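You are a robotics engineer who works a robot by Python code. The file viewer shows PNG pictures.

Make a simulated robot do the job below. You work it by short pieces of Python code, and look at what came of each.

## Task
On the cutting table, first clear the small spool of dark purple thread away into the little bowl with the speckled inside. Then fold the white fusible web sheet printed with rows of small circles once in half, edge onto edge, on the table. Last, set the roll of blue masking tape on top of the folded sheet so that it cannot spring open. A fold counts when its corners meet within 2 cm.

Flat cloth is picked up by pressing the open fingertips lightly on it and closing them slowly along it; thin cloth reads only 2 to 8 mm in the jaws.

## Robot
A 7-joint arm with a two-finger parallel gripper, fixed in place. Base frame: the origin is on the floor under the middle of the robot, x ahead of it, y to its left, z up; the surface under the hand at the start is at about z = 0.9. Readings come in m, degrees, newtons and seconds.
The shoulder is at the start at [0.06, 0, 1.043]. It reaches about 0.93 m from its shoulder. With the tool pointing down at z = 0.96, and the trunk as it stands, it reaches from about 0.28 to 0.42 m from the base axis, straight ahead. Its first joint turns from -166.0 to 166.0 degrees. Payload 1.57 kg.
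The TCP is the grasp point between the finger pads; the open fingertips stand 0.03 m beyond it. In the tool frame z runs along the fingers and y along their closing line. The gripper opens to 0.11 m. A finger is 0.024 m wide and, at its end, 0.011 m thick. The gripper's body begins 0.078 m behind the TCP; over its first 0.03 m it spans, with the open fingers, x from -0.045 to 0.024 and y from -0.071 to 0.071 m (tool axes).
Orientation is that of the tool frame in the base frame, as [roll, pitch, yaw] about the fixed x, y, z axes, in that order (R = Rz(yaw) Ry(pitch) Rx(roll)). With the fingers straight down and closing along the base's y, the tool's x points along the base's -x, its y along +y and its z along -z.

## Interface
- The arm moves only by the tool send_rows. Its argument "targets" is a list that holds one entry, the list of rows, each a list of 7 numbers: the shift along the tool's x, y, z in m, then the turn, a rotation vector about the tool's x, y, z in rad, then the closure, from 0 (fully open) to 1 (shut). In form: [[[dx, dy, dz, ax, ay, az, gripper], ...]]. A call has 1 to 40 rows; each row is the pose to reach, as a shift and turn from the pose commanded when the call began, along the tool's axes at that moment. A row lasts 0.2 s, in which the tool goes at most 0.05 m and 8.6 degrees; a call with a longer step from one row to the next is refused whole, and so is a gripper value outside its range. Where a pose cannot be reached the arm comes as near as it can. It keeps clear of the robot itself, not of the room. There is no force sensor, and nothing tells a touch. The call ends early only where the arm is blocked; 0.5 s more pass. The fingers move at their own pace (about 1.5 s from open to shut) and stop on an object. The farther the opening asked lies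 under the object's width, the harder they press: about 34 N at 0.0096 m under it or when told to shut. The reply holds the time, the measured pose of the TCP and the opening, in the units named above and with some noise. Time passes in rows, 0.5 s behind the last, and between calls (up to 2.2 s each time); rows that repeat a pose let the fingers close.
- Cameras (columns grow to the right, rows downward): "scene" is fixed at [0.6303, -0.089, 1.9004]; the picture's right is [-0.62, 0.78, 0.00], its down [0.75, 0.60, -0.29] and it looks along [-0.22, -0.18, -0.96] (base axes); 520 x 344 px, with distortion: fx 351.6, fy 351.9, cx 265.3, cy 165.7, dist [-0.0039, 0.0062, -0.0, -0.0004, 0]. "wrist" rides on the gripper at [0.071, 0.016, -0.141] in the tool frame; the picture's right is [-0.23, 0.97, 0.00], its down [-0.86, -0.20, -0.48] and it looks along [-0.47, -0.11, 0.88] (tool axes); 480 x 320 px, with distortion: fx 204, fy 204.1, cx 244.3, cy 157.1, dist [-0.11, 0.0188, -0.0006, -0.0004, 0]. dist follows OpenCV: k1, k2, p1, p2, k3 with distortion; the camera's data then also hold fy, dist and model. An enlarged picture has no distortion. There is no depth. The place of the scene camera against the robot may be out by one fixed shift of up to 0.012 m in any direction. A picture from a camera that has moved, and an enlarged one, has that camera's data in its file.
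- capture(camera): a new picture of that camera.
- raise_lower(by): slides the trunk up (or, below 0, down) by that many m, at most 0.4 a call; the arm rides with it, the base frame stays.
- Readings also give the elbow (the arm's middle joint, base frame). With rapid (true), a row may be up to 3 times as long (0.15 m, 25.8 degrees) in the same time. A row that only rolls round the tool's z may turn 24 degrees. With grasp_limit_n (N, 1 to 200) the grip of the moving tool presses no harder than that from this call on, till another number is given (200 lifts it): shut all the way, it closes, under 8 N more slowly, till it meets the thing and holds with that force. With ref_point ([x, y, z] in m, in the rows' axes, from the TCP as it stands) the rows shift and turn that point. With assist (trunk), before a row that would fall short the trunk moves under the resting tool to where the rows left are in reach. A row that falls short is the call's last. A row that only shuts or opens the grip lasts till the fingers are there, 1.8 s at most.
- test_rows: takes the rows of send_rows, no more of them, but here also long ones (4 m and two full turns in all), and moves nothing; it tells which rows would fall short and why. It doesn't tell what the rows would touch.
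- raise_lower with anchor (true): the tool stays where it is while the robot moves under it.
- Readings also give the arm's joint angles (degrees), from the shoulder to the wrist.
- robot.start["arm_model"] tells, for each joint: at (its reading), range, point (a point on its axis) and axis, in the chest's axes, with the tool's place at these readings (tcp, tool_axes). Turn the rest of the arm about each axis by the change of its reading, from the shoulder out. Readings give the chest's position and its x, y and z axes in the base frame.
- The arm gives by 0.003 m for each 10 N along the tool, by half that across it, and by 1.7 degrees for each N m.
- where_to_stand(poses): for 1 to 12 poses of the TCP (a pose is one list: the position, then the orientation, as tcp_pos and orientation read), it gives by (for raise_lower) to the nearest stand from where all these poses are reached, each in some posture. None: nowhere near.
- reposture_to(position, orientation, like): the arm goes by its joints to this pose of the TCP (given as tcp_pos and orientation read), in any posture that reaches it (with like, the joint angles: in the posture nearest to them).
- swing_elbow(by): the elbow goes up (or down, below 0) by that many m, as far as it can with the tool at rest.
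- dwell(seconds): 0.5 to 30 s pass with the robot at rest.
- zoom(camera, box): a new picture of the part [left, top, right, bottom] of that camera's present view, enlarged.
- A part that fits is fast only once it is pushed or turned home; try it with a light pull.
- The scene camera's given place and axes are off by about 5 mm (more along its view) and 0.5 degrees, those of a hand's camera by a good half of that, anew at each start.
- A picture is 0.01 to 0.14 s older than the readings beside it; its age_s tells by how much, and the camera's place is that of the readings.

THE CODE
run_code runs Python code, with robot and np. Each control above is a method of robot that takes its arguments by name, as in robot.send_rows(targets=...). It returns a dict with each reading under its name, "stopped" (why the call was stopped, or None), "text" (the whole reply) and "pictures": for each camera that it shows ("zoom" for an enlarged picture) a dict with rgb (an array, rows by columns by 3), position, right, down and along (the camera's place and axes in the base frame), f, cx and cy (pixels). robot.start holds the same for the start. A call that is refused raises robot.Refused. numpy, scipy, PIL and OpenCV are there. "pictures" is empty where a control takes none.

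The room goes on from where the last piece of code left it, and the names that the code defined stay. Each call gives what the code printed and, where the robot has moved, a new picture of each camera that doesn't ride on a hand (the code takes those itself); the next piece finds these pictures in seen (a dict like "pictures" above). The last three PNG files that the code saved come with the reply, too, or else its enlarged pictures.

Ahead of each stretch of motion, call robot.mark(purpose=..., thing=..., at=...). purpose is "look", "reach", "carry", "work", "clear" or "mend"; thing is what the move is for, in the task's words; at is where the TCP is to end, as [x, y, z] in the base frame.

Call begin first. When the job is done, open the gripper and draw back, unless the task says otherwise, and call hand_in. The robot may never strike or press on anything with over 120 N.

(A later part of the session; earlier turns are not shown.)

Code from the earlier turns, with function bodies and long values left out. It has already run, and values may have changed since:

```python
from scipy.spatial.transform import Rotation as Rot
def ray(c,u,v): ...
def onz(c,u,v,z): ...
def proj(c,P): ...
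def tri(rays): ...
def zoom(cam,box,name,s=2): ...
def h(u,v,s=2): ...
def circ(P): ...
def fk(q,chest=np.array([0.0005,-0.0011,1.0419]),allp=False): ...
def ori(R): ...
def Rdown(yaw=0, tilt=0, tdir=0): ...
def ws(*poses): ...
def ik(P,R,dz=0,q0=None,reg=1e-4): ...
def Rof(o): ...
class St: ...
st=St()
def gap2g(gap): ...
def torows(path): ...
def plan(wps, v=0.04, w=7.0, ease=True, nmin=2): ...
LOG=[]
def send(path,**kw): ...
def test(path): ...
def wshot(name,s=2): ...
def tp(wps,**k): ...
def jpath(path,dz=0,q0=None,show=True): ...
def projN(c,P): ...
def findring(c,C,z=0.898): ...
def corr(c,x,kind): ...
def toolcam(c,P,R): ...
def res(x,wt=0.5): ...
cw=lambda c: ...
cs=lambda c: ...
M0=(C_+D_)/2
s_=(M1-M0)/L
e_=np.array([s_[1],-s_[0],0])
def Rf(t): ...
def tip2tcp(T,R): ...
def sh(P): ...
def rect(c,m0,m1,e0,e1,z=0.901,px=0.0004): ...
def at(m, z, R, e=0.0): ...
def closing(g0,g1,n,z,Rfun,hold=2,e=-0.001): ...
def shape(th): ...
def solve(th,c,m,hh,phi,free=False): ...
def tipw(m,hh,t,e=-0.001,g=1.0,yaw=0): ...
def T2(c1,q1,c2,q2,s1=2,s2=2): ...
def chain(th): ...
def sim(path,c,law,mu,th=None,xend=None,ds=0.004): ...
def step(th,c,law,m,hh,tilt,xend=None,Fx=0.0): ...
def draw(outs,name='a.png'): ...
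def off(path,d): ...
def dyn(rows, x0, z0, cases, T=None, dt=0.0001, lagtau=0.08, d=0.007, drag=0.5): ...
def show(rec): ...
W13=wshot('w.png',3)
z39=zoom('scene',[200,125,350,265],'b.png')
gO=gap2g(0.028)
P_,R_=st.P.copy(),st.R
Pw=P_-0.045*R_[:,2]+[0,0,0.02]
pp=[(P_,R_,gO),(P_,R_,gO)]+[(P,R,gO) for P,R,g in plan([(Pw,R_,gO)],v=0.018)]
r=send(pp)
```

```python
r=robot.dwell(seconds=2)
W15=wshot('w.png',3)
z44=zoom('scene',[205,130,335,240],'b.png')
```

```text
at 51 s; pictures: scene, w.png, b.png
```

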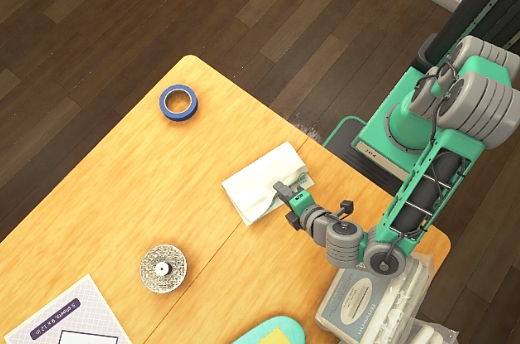

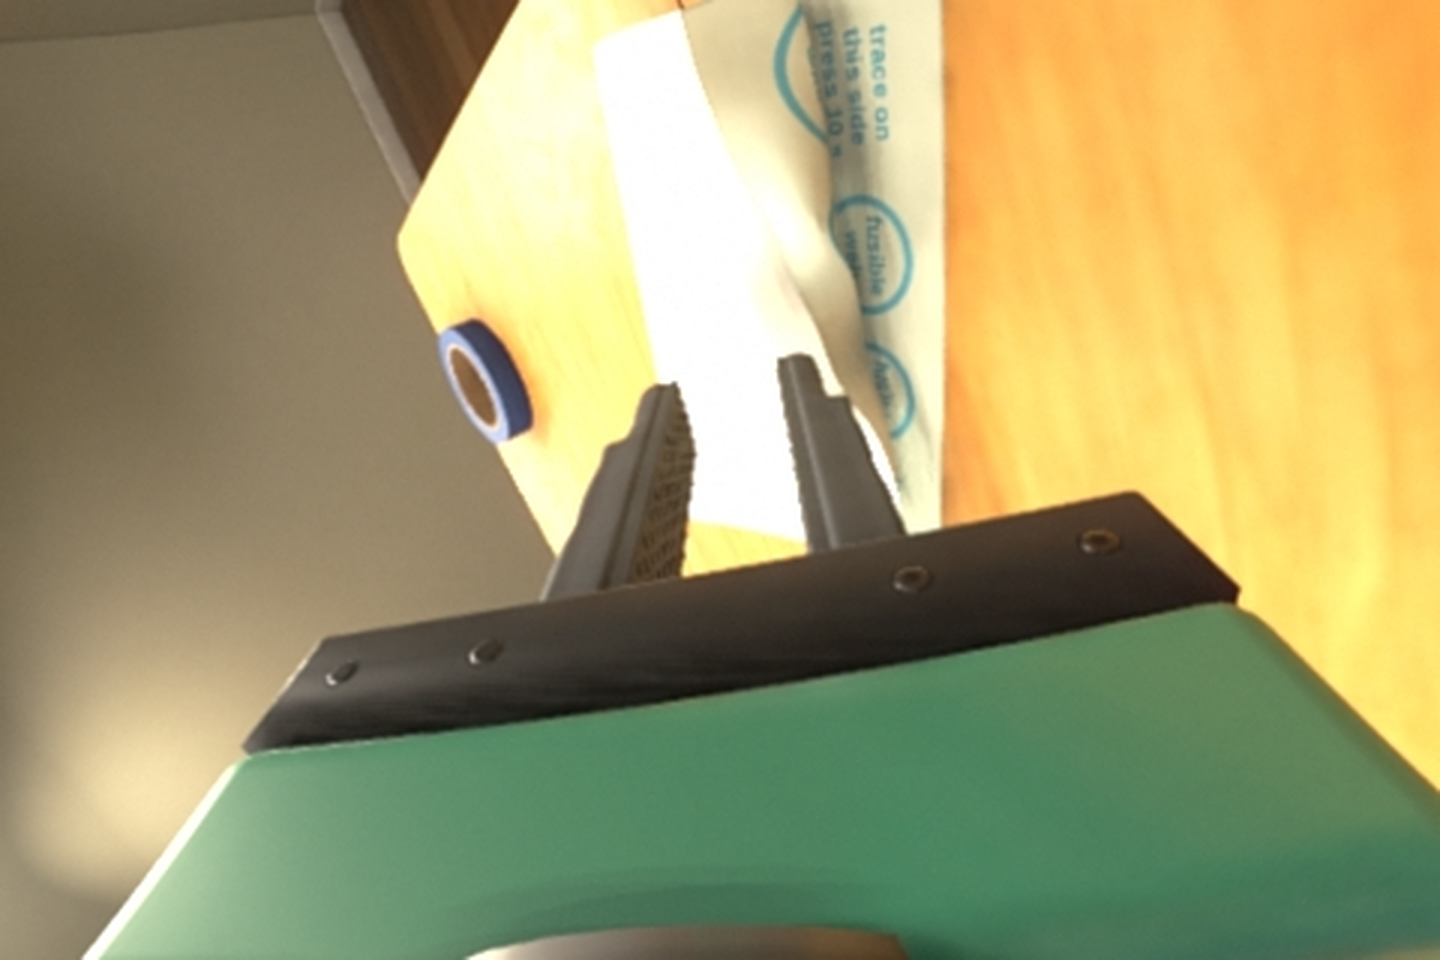

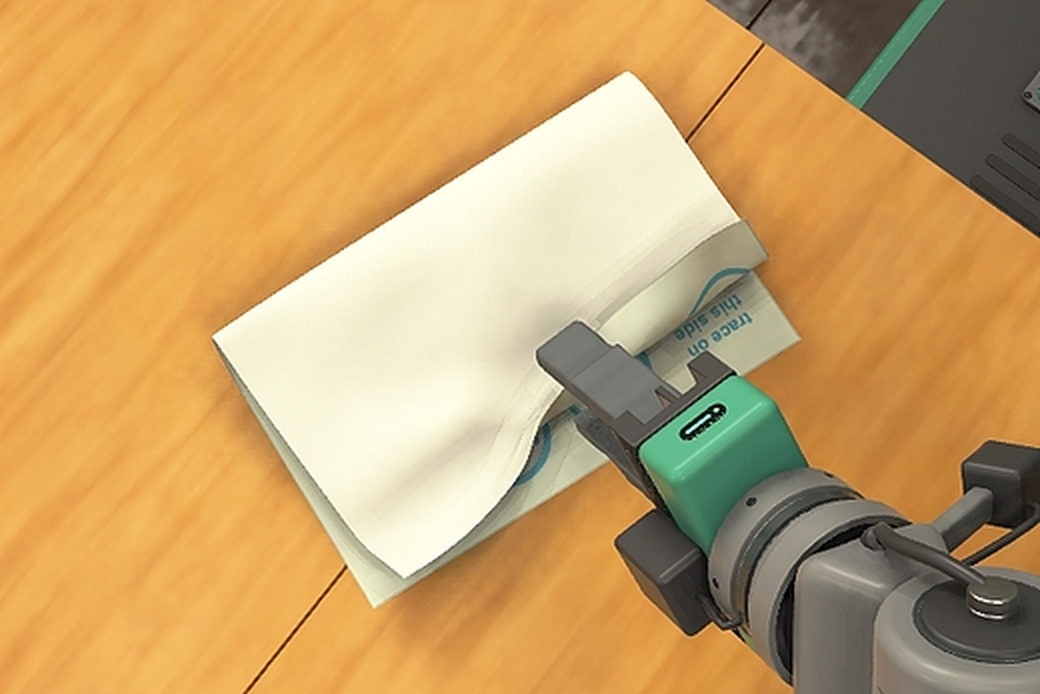

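```python
z45=zoom('scene',[270,140,330,195],'a.png')
z46=zoom('wrist',[185,0,335,100],'b.png')
z47=zoom('wrist',[200,85,350,195],'c.png')
```

```text
at 51 s; pictures: a.png, b.png, c.png
```

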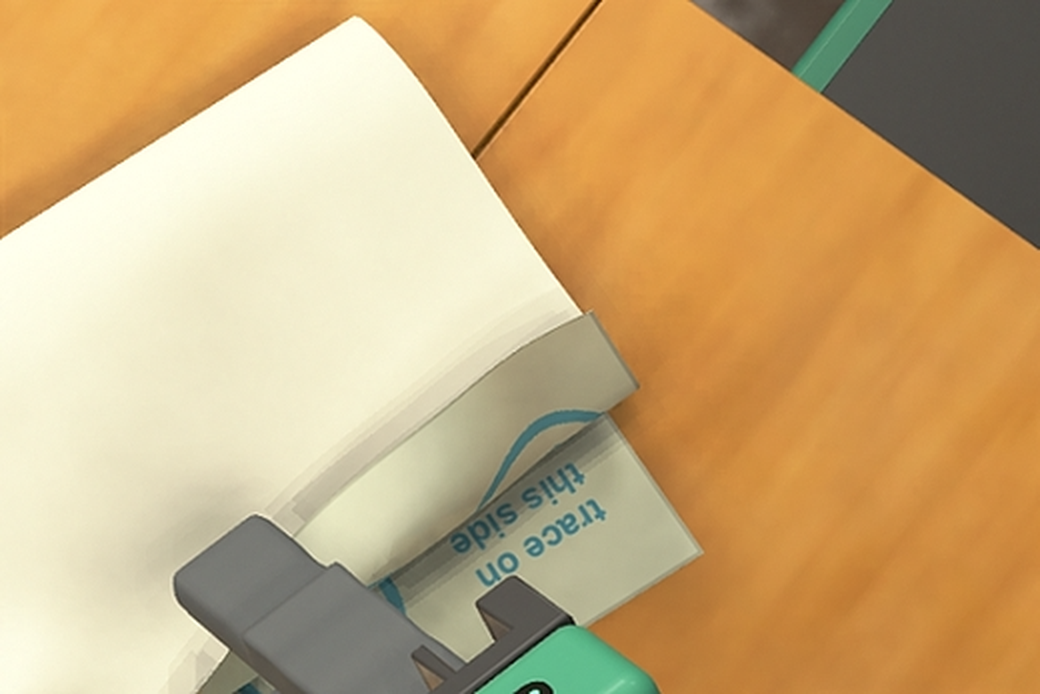

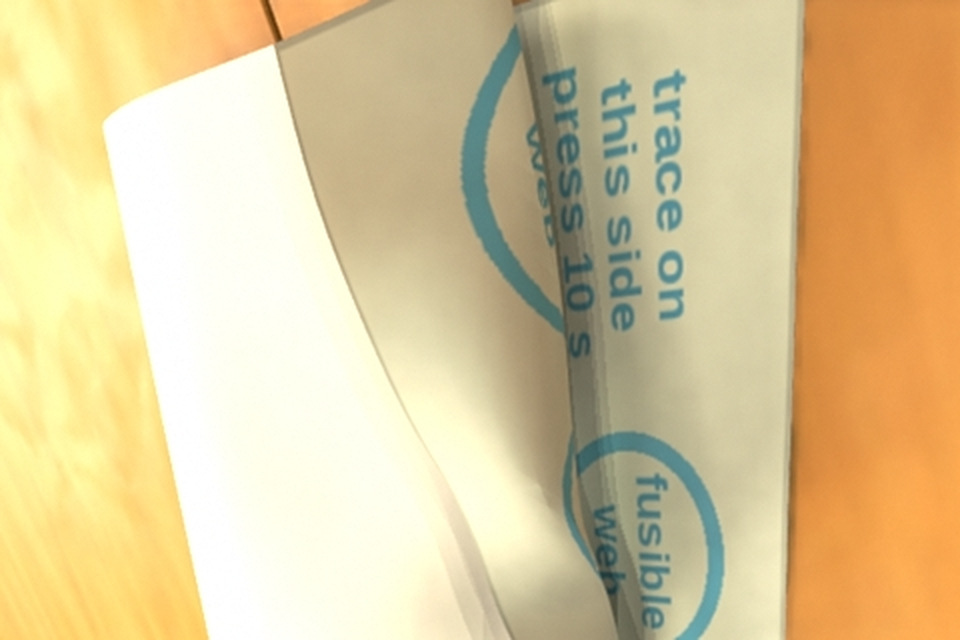

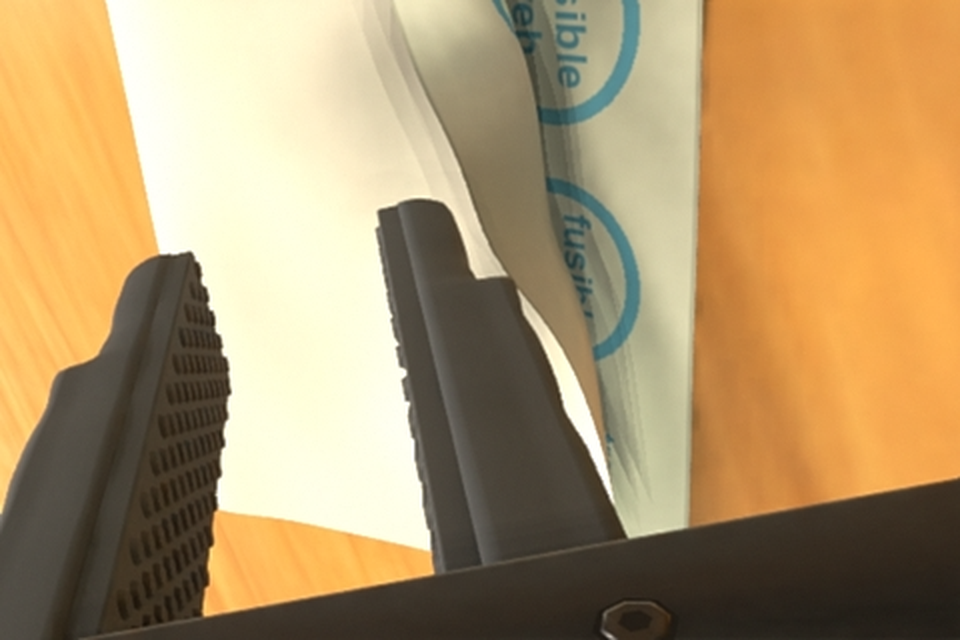

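```python
z48=zoom('scene',[218,175,298,235],'a.png')
z49=zoom('wrist',[170,0,340,60],'b.png')
for n,q in dict(A=(801,338),B=(374,608),foldN=(628,71),foldF=(212,336)).items(): print(n,sh(onz(cs(z44),*h(*q),0.901)),sh(onz(cs(z44),*h(*q),0.915)))
for n,q in dict(D=(745,219),apexN=(767,257),C=(405,578)).items(): print(n,[sh(onz(cs(z44),*h(*q),z)) for z in (0.905,0.92,0.94,0.96)])
```

```text
A [ 0.2938 -0.1121  0.901 ] [ 0.2953 -0.1084  0.915 ]
B [0.273 0.117 0.901] [0.2747 0.1175 0.915 ]
foldN [ 0.1432 -0.1306  0.901 ] [ 0.1468 -0.1267  0.915 ]
foldF [0.1282 0.1018 0.901 ] [0.132  0.1025 0.915 ]
D [array([ 0.2347, -0.1269,  0.905 ]), array([ 0.2372, -0.1227,  0.92  ]), array([ 0.2404, -0.1171,  0.94  ]), array([ 0.2437, -0.1115,  0.96  ])]
apexN [array([ 0.2551, -0.1233,  0.905 ]), array([ 0.2572, -0.1192,  0.92  ]), array([ 0.2601, -0.1136,  0.94  ]), array([ 0.263 , -0.1081,  0.96  ])]
C [array([0.2712, 0.0983, 0.905 ]), array([0.2731, 0.0991, 0.92  ]), array([0.2757, 0.1002, 0.94  ]), array([0.2782, 0.1012, 0.96  ])]
at 51 s; pictures: a.png, b.png
```

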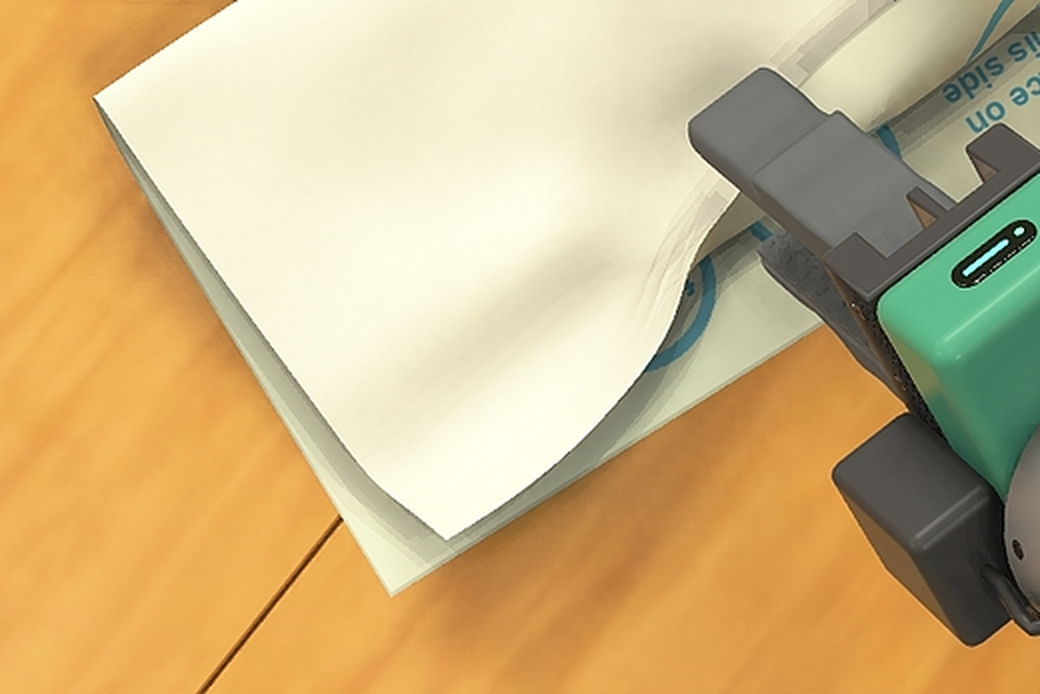

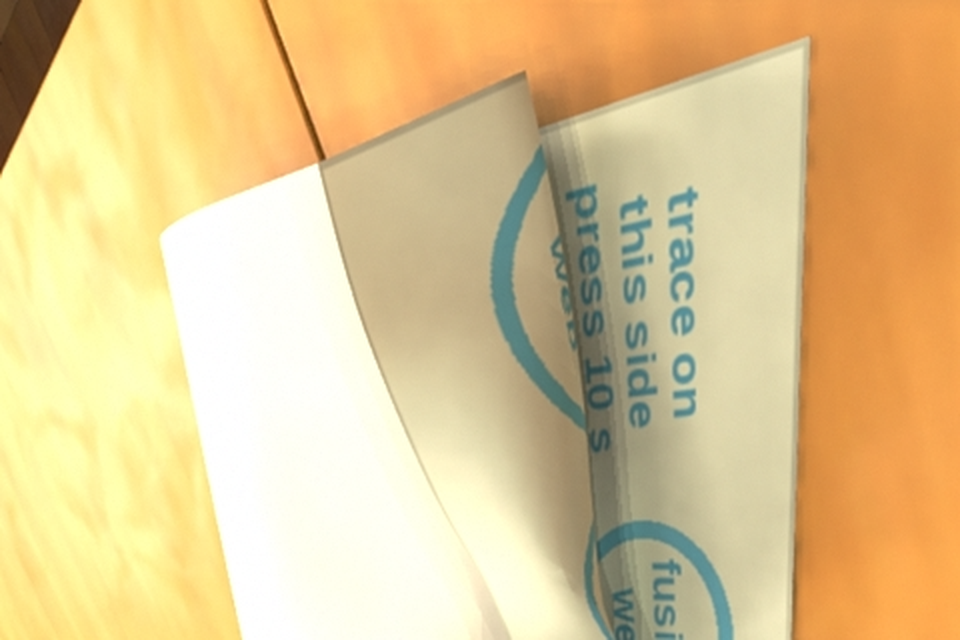

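```python
print('D',T2(z45,(592,311),z49,(320,162)))
print('apexN',T2(z45,(639,386),z49,(526,71)))
print('A',T2(z45,(704,551),z49,(809,37)))
print('foldN',T2(z45,(355,15),z49,(161,236)))
def curve(cS,ptsS,wl):
    # match scene points with a wrist polyline by nearest rays
    R_w=[]
    for c,pts in wl:
        pts=np.array(pts,float)
        for i in range(len(pts)-1):
            for f in np.linspace(0,1,25): R_w.append(ray(cw(c),*h(*(pts[i]*(1-f)+pts[i+1]*f))))
    for q in ptsS:
        rs_=ray(cs(cS),*h(*q));b=min((tri([rs_,rw]) for rw in R_w),key=lambda x:x[1][0]);print(q,sh(b[0]),round(b[1][0],4))
wl=[(z46,[(275,42),(300,140),(330,240),(365,330),(410,420),(460,520),(510,638)]),(z47,[(392,0),(410,50),(440,120),(465,185),(490,250),(525,300),(565,355),(595,430),(612,500)])]
print('free edge');curve(z45,[(530,345),(440,410),(360,470),(300,525)],wl)
curve(z48,[(738,193),(700,250),(680,310),(640,380),(560,460)],wl)
print('crease');curve(z45,[(590,422),(520,480),(440,540),(385,580)],[(z46,[(515,0),(540,160),(562,300),(575,440),(595,540),(615,630)])])
```

```text
D (array([ 0.2425, -0.114 ,  0.9522]), np.float64(0.0001))
apexN (array([ 0.2575, -0.1202,  0.9195]), np.float64(0.0001))
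A (array([ 0.2944, -0.1117,  0.902 ]), np.float64(0.0002))
foldN (array([ 0.1466, -0.1273,  0.916 ]), np.float64(0.0012))
free edge
(530, 345) [ 0.2396 -0.099   0.9485] 0.0
(440, 410) [ 0.2379 -0.0755  0.9417] 0.0001
(360, 470) [ 0.2362 -0.055   0.9316] 0.0001
(300, 525) [ 0.2367 -0.0379  0.9241] 0.0
(738, 193) [ 0.2504 -0.0063  0.9289] 0.0001
(700, 250) [0.2558 0.0096 0.9291] 0.0
(680, 310) [0.2644 0.0224 0.9289] 0.0
(640, 380) [0.2718 0.0402 0.9287] 0.0001
(560, 460) [0.2728 0.0653 0.9229] 0.0023
crease
(590, 422) [ 0.2568 -0.1067  0.9166] 0.0001
(520, 480) [ 0.2578 -0.0852  0.9173] 0.0002
(440, 540) [ 0.2576 -0.0622  0.9174] 0.0001
(385, 580) [ 0.2573 -0.0464  0.9173] 0.0001
at 51 s; pictures: none, as the robot has not moved
```

```python
YW=-4.5
Rz=lambda a:Rot.from_euler('z',a,degrees=True).as_matrix()
Ri=Rz(YW)@Rf(-3);s2=Rz(YW)@s_
def pinpose(m,e,z,gap,R=Ri):
    # the rear fingertip's inner edge at (m,e,z)
    T=M0+m*s_+e*e_;T[2]=z
    return T-R@np.array([0,-gap/2,0.03])
mP,eP=0.210,-0.074
zP=0.9008
g0=gap2g(0.0)
Pa=pinpose(mP,eP,0.97,0);Pd=pinpose(mP,eP,zP,0)
wps=[tipw(0.235,0.082,22,e=-0.04,g=1.0,yaw=-2),(pinpose(mP,eP,0.955,0),Ri,1.0),(pinpose(mP,eP,0.922,0),Ri,1.0)]
pp=plan(wps,v=0.025,w=6.5)
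sv=(st.P,st.R,st.g);st.P,st.R,st.g=pp[-1]
pp2=plan([(Pd,Ri,1.0)],v=0.007);st.P,st.R,st.g=sv
for P,R,g in pp: print(sh(P+0.03*R[:,2]),round(g,2))
test(pp+pp2)
```

```text
[ 0.2577 -0.008   0.9815] 0.77
[ 0.2528 -0.0149  0.9832] 0.82
[ 0.2459 -0.0245  0.9839] 0.88
[ 0.2393 -0.0339  0.9833] 0.95
[ 0.2326 -0.0433  0.9819] 1.0
[ 0.2236 -0.0543  0.9778] 1.0
[ 0.2148 -0.0651  0.9709] 1.0
[ 0.2097 -0.0725  0.9618] 1.0
[ 0.21   -0.074   0.9463] 1.0
[ 0.21   -0.074   0.9293] 1.0
[ 0.21  -0.074  0.922] 1.0
17 every row is in reach
at 51 s; pictures: scene
```

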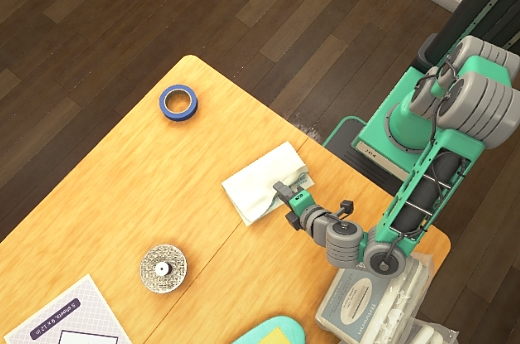

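```python
robot.mark(purpose='work',thing='white fusible web sheet',at=Pd.tolist())
path=[(P,R,1.0) for P,R,g in pp[:-1]]+[(pinpose(mP,eP,z,0),Ri,1.0) for z in (0.918,0.910,0.905,0.902,zP)]
r=send(path)
W16=wshot('w.png',3)
z50=zoom('scene',[205,130,335,240],'b.png')
z51=zoom('wrist',[190,50,340,170],'a.png')
```

```text
t 54.6 tcp [0.3622, -0.218, 0.9322] err mm [ 0.3 -1.2  1.4] rot err [0.1 0.1 0.2] gap 0.0 stopped None q [38.7, -12.6, 44.3, 101.0, -4.4, 48.4, -16.9] trunk [-0.544, 0.046]
at 55 s; pictures: scene, w.png, b.png, a.png
```

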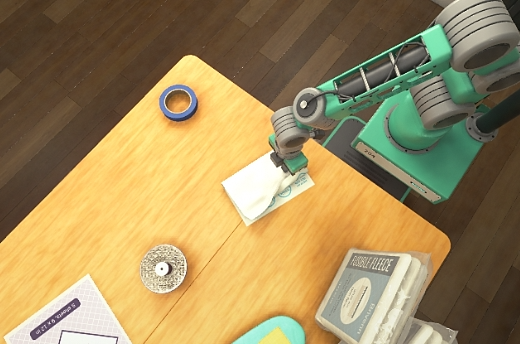

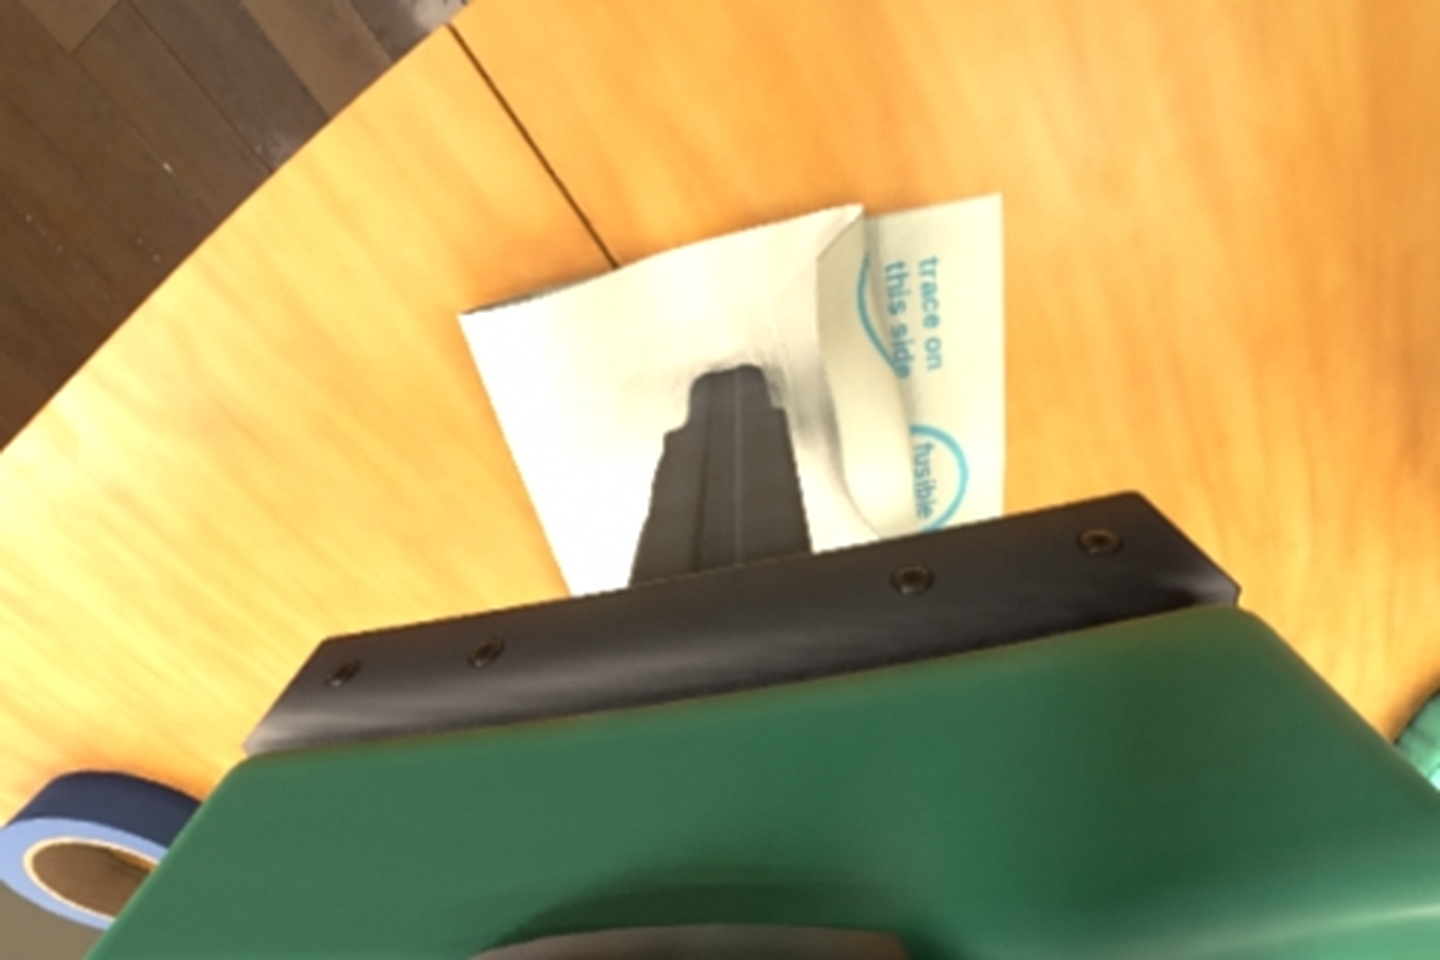

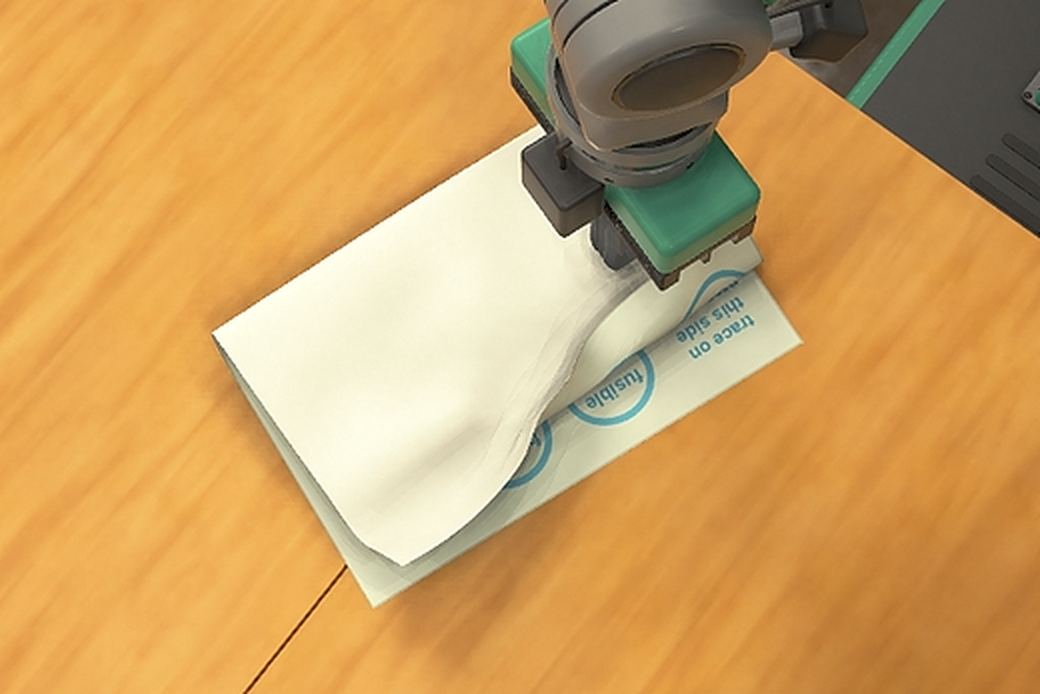

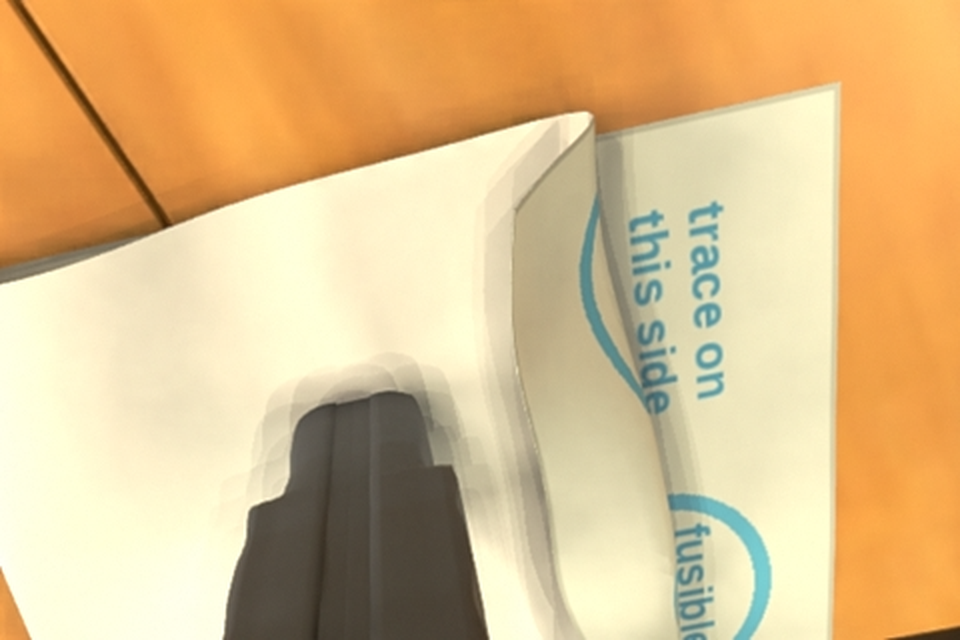

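```python
zP=0.9000
def opening(g0,g1,n,z=zP,R=Ri):
    gs=np.linspace(g0,g1,n+1)
    return [(pinpose(mP,eP,z,gs[i-1],R),R,gap2g(gs[i])) for i in range(1,n+1)]+[(pinpose(mP,eP,z,g1,R),R,gap2g(g1))]
robot.mark(purpose='work',thing='white fusible web sheet',at=pinpose(mP,eP,zP,0.07).tolist())
r=send(opening(0,0.028,6))
z52=zoom('scene',[205,130,335,240],'b.png')
z53=zoom('wrist',[190,50,360,180],'a.png')
```

```text
t 56.7 tcp [0.3666, -0.2061, 0.9332] err mm [ 0.3 -2.6  2.5] rot err [-0.3 -0.2  0.1] gap 0.0277 stopped None q [36.2, -13.7, 44.4, 102.1, -3.9, 47.8, -14.8] trunk [-0.539, 0.051]
at 57 s; pictures: scene, b.png, a.png
```

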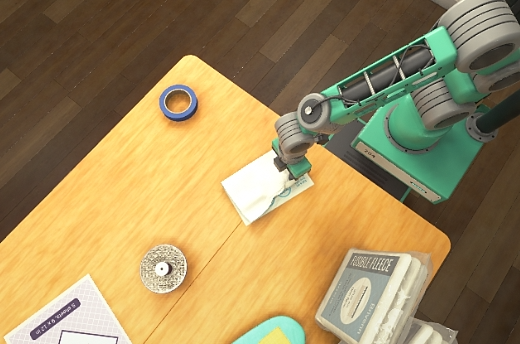

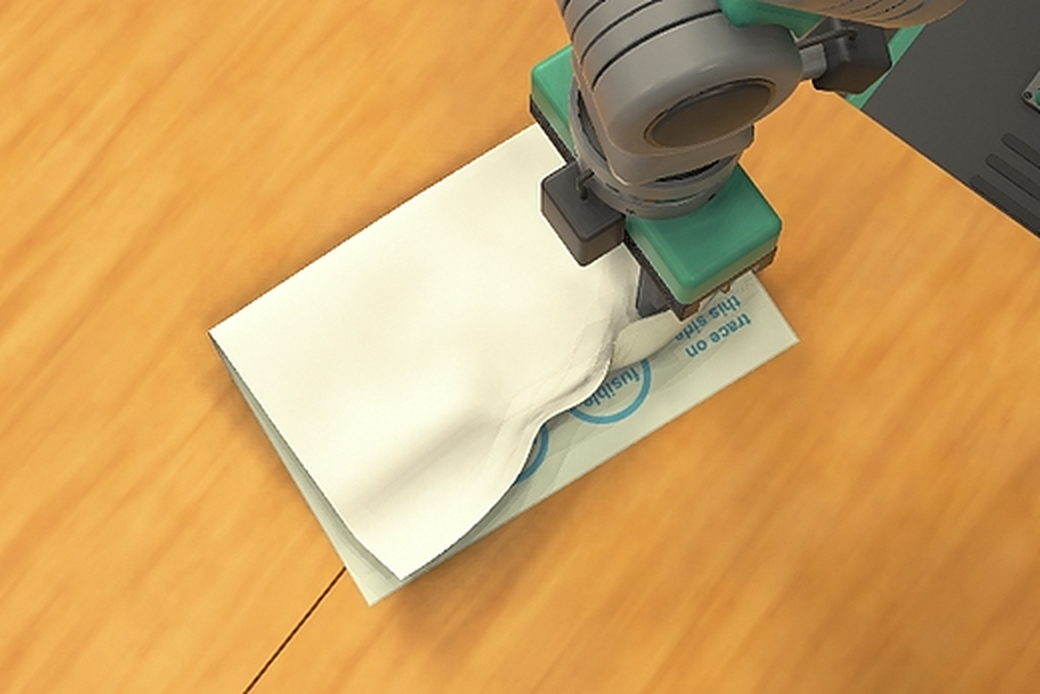

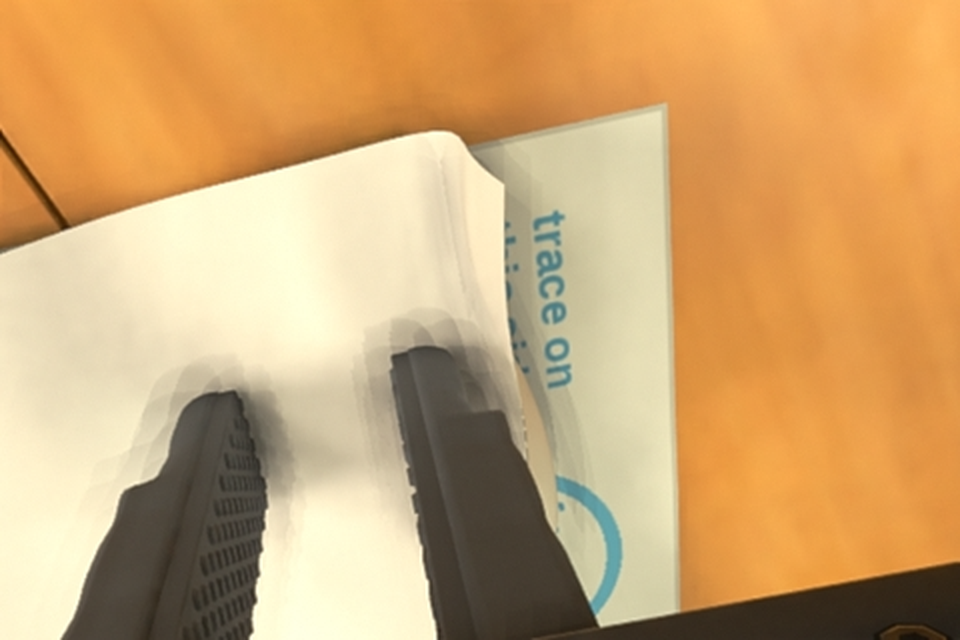

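```python
gs=np.linspace(0.028,0.07,10);ts=np.linspace(-3,-1.6,10)
pp=[(pinpose(mP,eP,zP,gs[i-1],Rz(YW)@Rf(ts[i-1])),Rz(YW)@Rf(ts[i-1]),gap2g(gs[i])) for i in range(1,10)]
Rl=Rz(YW)@Rf(ts[-1]);pp+=[(pinpose(mP,eP,zP,0.07,Rl),Rl,gap2g(0.07))]*2
r=send(pp)
z54=zoom('scene',[205,130,335,240],'b.png')
z55=zoom('wrist',[170,50,360,190],'a.png')
```

```text
t 59.7 tcp [0.3738, -0.1836, 0.9319] err mm [ 0.5 -0.7  0.9] rot err [-0.1 -0.2 -0.1] gap 0.0693 stopped None q [32.0, -15.0, 44.4, 103.7, -2.4, 47.1, -11.4] trunk [-0.539, 0.051]
at 60 s; pictures: scene, b.png, a.png
```

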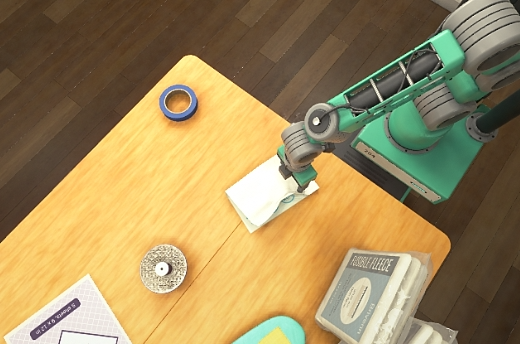

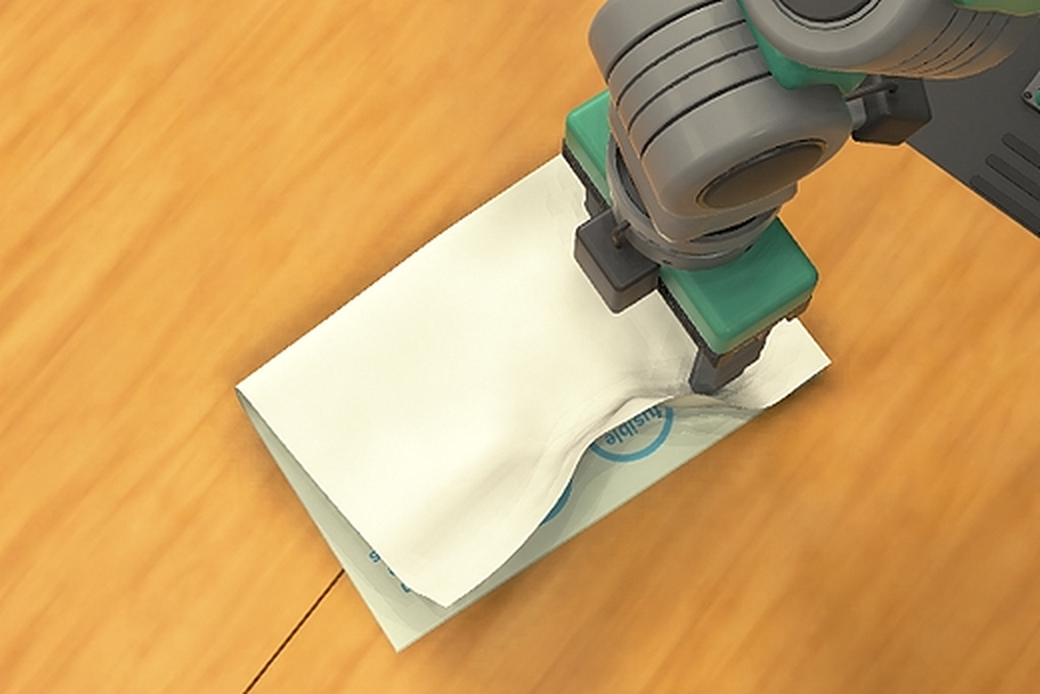

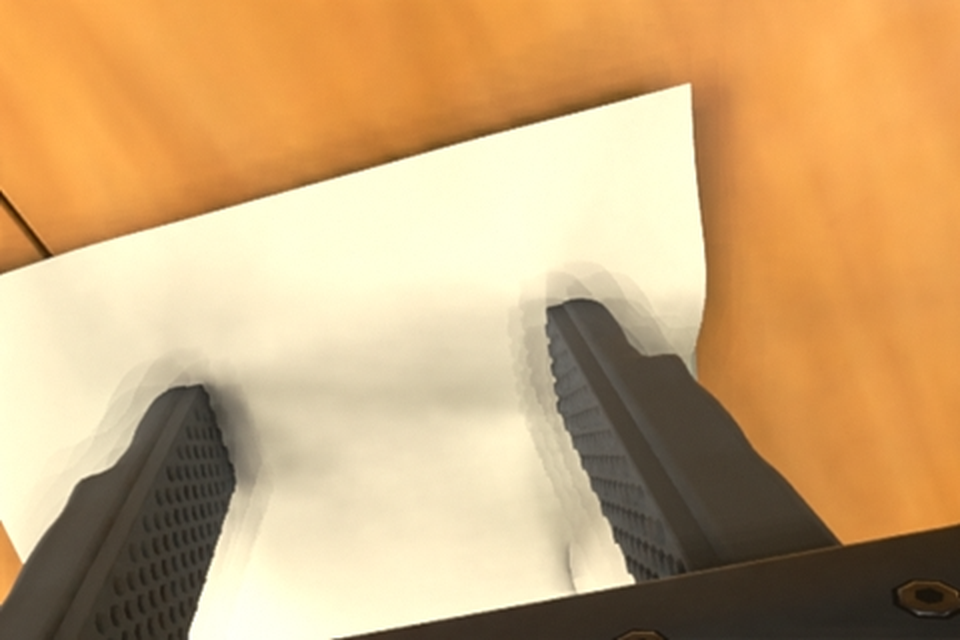

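```python
Ru=Rz(YW)@Rf(0)
Pu=tipw(0.205,0.085,0,e=-0.04,yaw=YW)[0]
robot.mark(purpose='clear',thing='white fusible web sheet',at=Pu.tolist())
pp=plan([(st.P+[0,0,0.03],st.R,st.g),(Pu,Ru,st.g)],v=0.022)
r=send(pp)
W17=wshot('w.png',3)
z56=zoom('scene',[205,135,335,245],'b.png')
z57=zoom('wrist',[220,40,400,190],'a.png')
```

```text
t 61.6 tcp [0.3962, -0.2298, 1.0137] err mm [ 2.1 -1.4 -1.8] rot err [ 0.4 -0.1 -0.2] gap 0.0698 stopped None q [34.7, -12.1, 37.3, 94.9, -0.6, 59.9, -15.4] trunk [-0.539, 0.051]
at 62 s; pictures: scene, w.png, b.png, a.png
```

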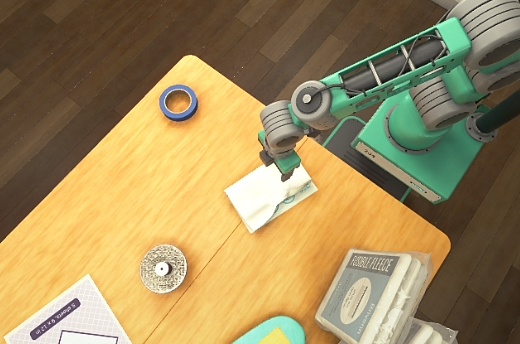

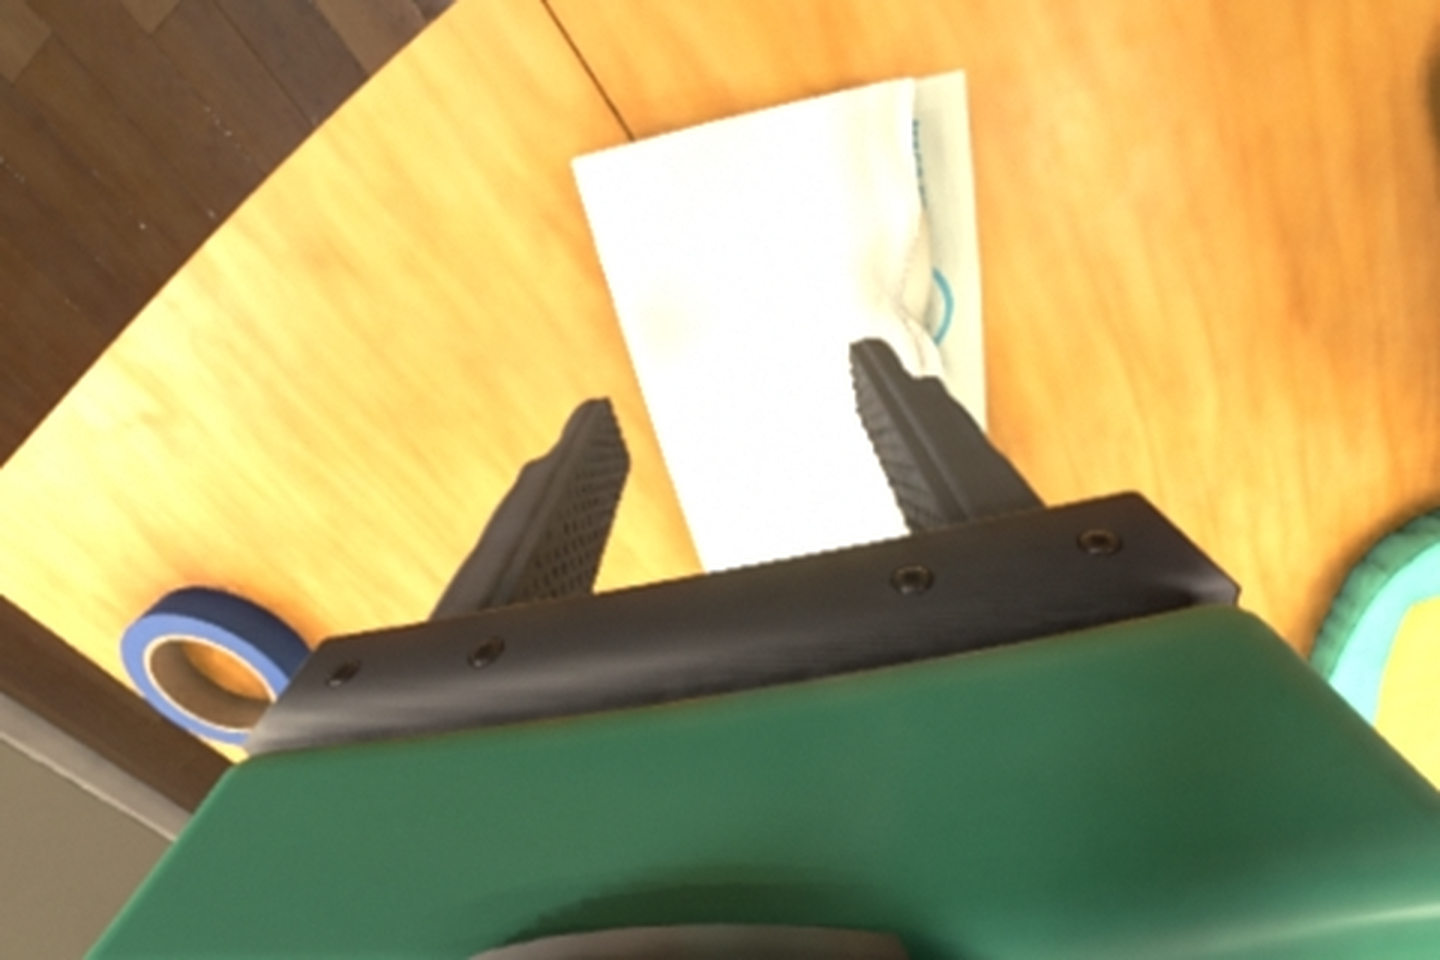

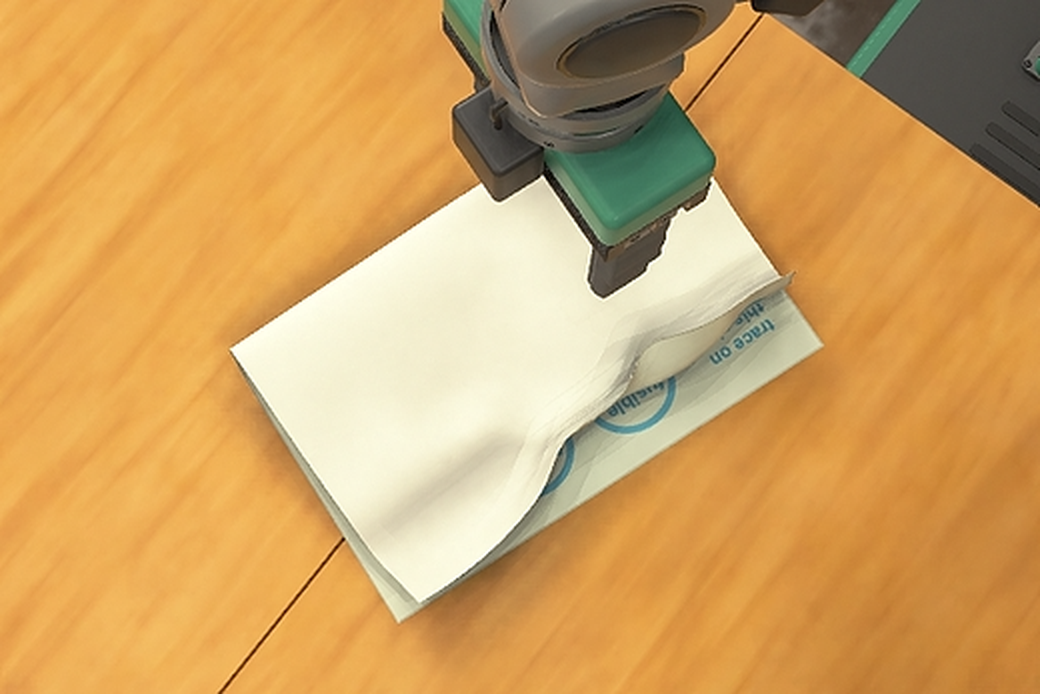

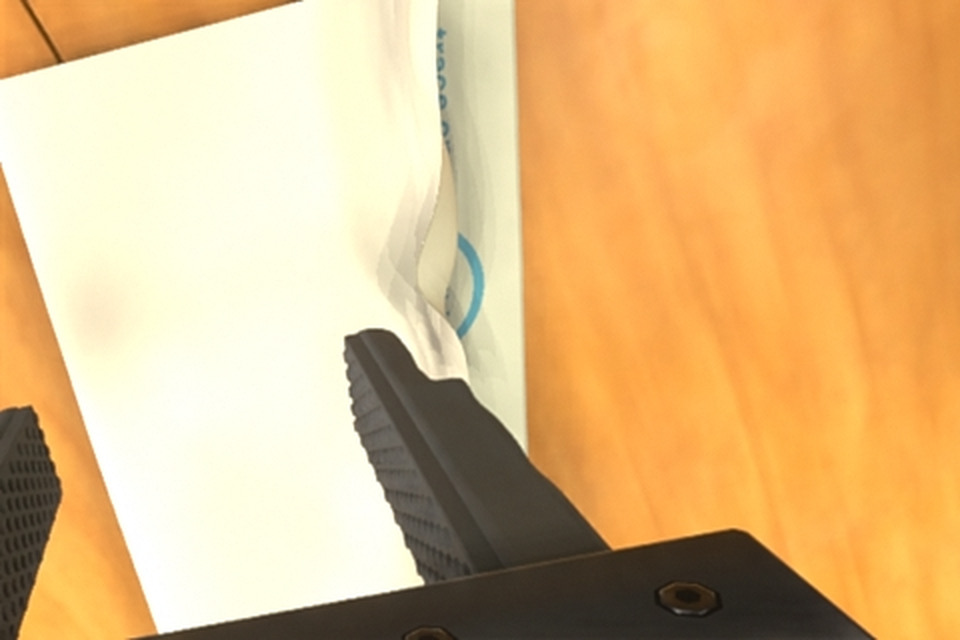

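```python
z58=zoom('scene',[272,172,324,210],'a.png')
z59=zoom('wrist',[275,15,345,135],'b.png')
z60=zoom('wrist',[275,75,345,130],'c.png')
for n,q in dict(A=(823,345),B=(398,624),foldF=(230,349)).items(): print(n,sh(onz(cs(z56),*h(*q),0.901)),sh(onz(cs(z56),*h(*q),0.915)))
for n,q in dict(D=(795,271),C=(421,604)).items(): print(n,[sh(onz(cs(z56),*h(*q),z)) for z in (0.905,0.92,0.94,0.96)])
```

```text
A [ 0.3138 -0.1086  0.901 ] [ 0.3149 -0.1049  0.915 ]
B [0.296 0.121 0.901] [0.2974 0.1214 0.915 ]
foldF [0.1501 0.1074 0.901 ] [0.1536 0.108  0.915 ]
D [array([ 0.2796, -0.1197,  0.905 ]), array([ 0.2814, -0.1156,  0.92  ]), array([ 0.2837, -0.1102,  0.94  ]), array([ 0.2861, -0.1047,  0.96  ])]
C [array([0.2956, 0.1078, 0.905 ]), array([0.2971, 0.1085, 0.92  ]), array([0.2992, 0.1093, 0.94  ]), array([0.3012, 0.1102, 0.96  ])]
at 62 s; pictures: a.png, b.png, c.png
```

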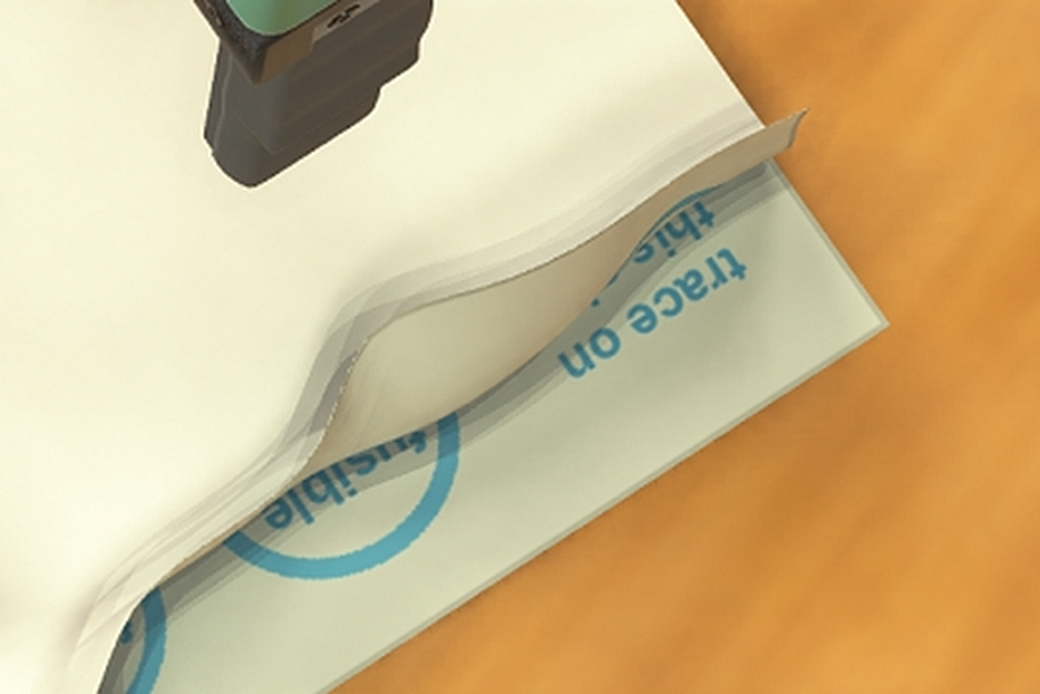

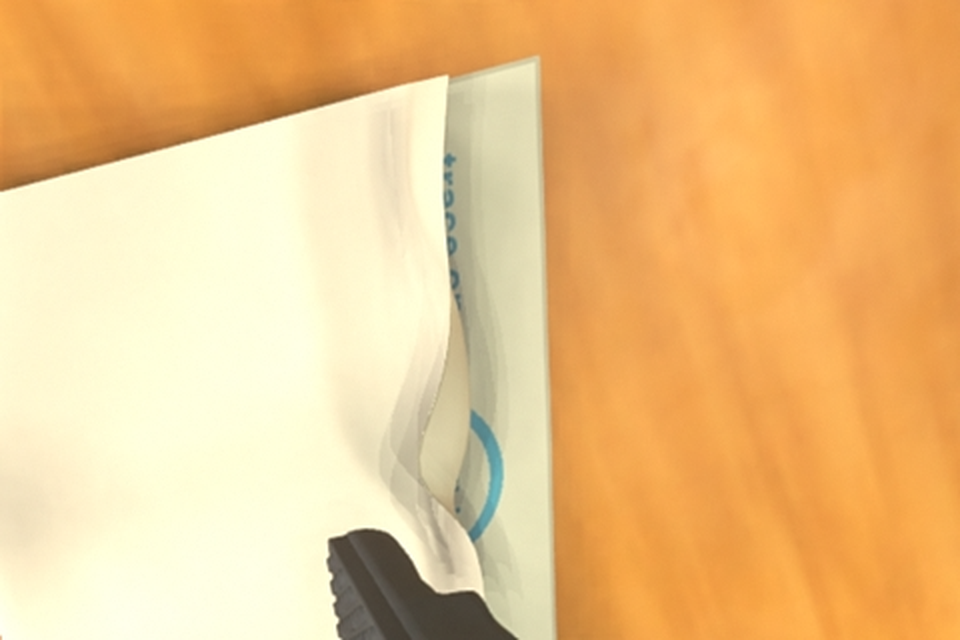

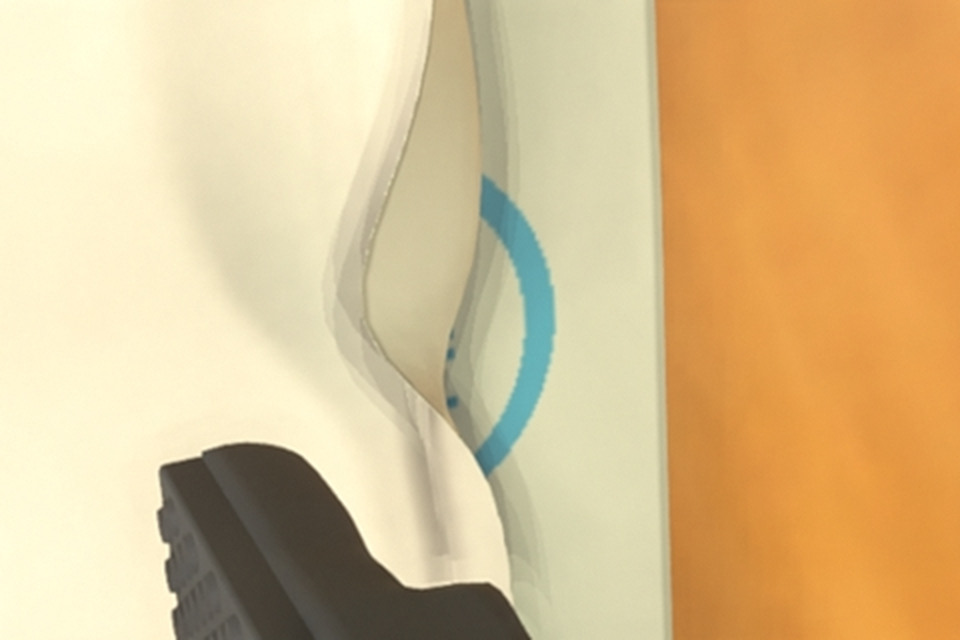

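```python
print('D',T2(z58,(807,108),z59,(448,75)))
print('A',T2(z58,(889,323),z59,(540,55)))
wl=[(z59,[(448,75),(444,160),(445,230),(451,290),(447,350),(434,400)]),(z60,[(435,0),(420,80),(395,170),(372,240),(365,290),(375,340),(410,385),(447,420),(480,470),(502,520),(512,590)])]
curve(z58,[(720,152),(650,198),(590,240),(520,274),(450,297),(400,316),(362,348),(342,395),(322,440),(290,482),(230,535),(160,585)],wl)
print('crease');curve(z58,[(620,272),(580,315),(530,357),(460,408),(400,437),(340,457)],[(z60,[(468,0),(478,80),(483,170),(478,250),(458,310),(446,360),(446,410)])])
```

```text
D (array([ 0.2843, -0.1093,  0.9437]), np.float64(0.0002))
A (array([ 0.3142, -0.1079,  0.9035]), np.float64(0.0005))
(720, 152) [ 0.2815 -0.095   0.9422] 0.0
(650, 198) [ 0.2804 -0.0825  0.94  ] 0.0001
(590, 240) [ 0.2797 -0.0715  0.9384] 0.0001
(520, 274) [ 0.277  -0.06    0.9364] 0.0
(450, 297) [ 0.273  -0.0499  0.9337] 0.0001
(400, 316) [ 0.2703 -0.0424  0.9314] 0.0
(362, 348) [ 0.2703 -0.0351  0.9287] 0.0
(342, 395) [ 0.2729 -0.0299  0.919 ] 0.0
(322, 440) [ 0.2765 -0.0231  0.9184] 0.0
(290, 482) [ 0.2796 -0.0138  0.9261] 0.0
(230, 535) [ 0.2803 -0.0019  0.9241] 0.0002
(160, 585) [0.2811 0.0073 0.908 ] 0.0038
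crease
(620, 272) [ 0.2838 -0.0684  0.9419] 0.0039
(580, 315) [ 0.2855 -0.0642  0.9277] 0.0014
(530, 357) [ 0.2862 -0.0565  0.9203] 0.0
(460, 408) [ 0.2855 -0.0433  0.9178] 0.0
(400, 437) [ 0.2831 -0.0335  0.9155] 0.0
(340, 457) [ 0.2798 -0.0245  0.914 ] 0.0
at 62 s; pictures: none, as the robot has not moved
```

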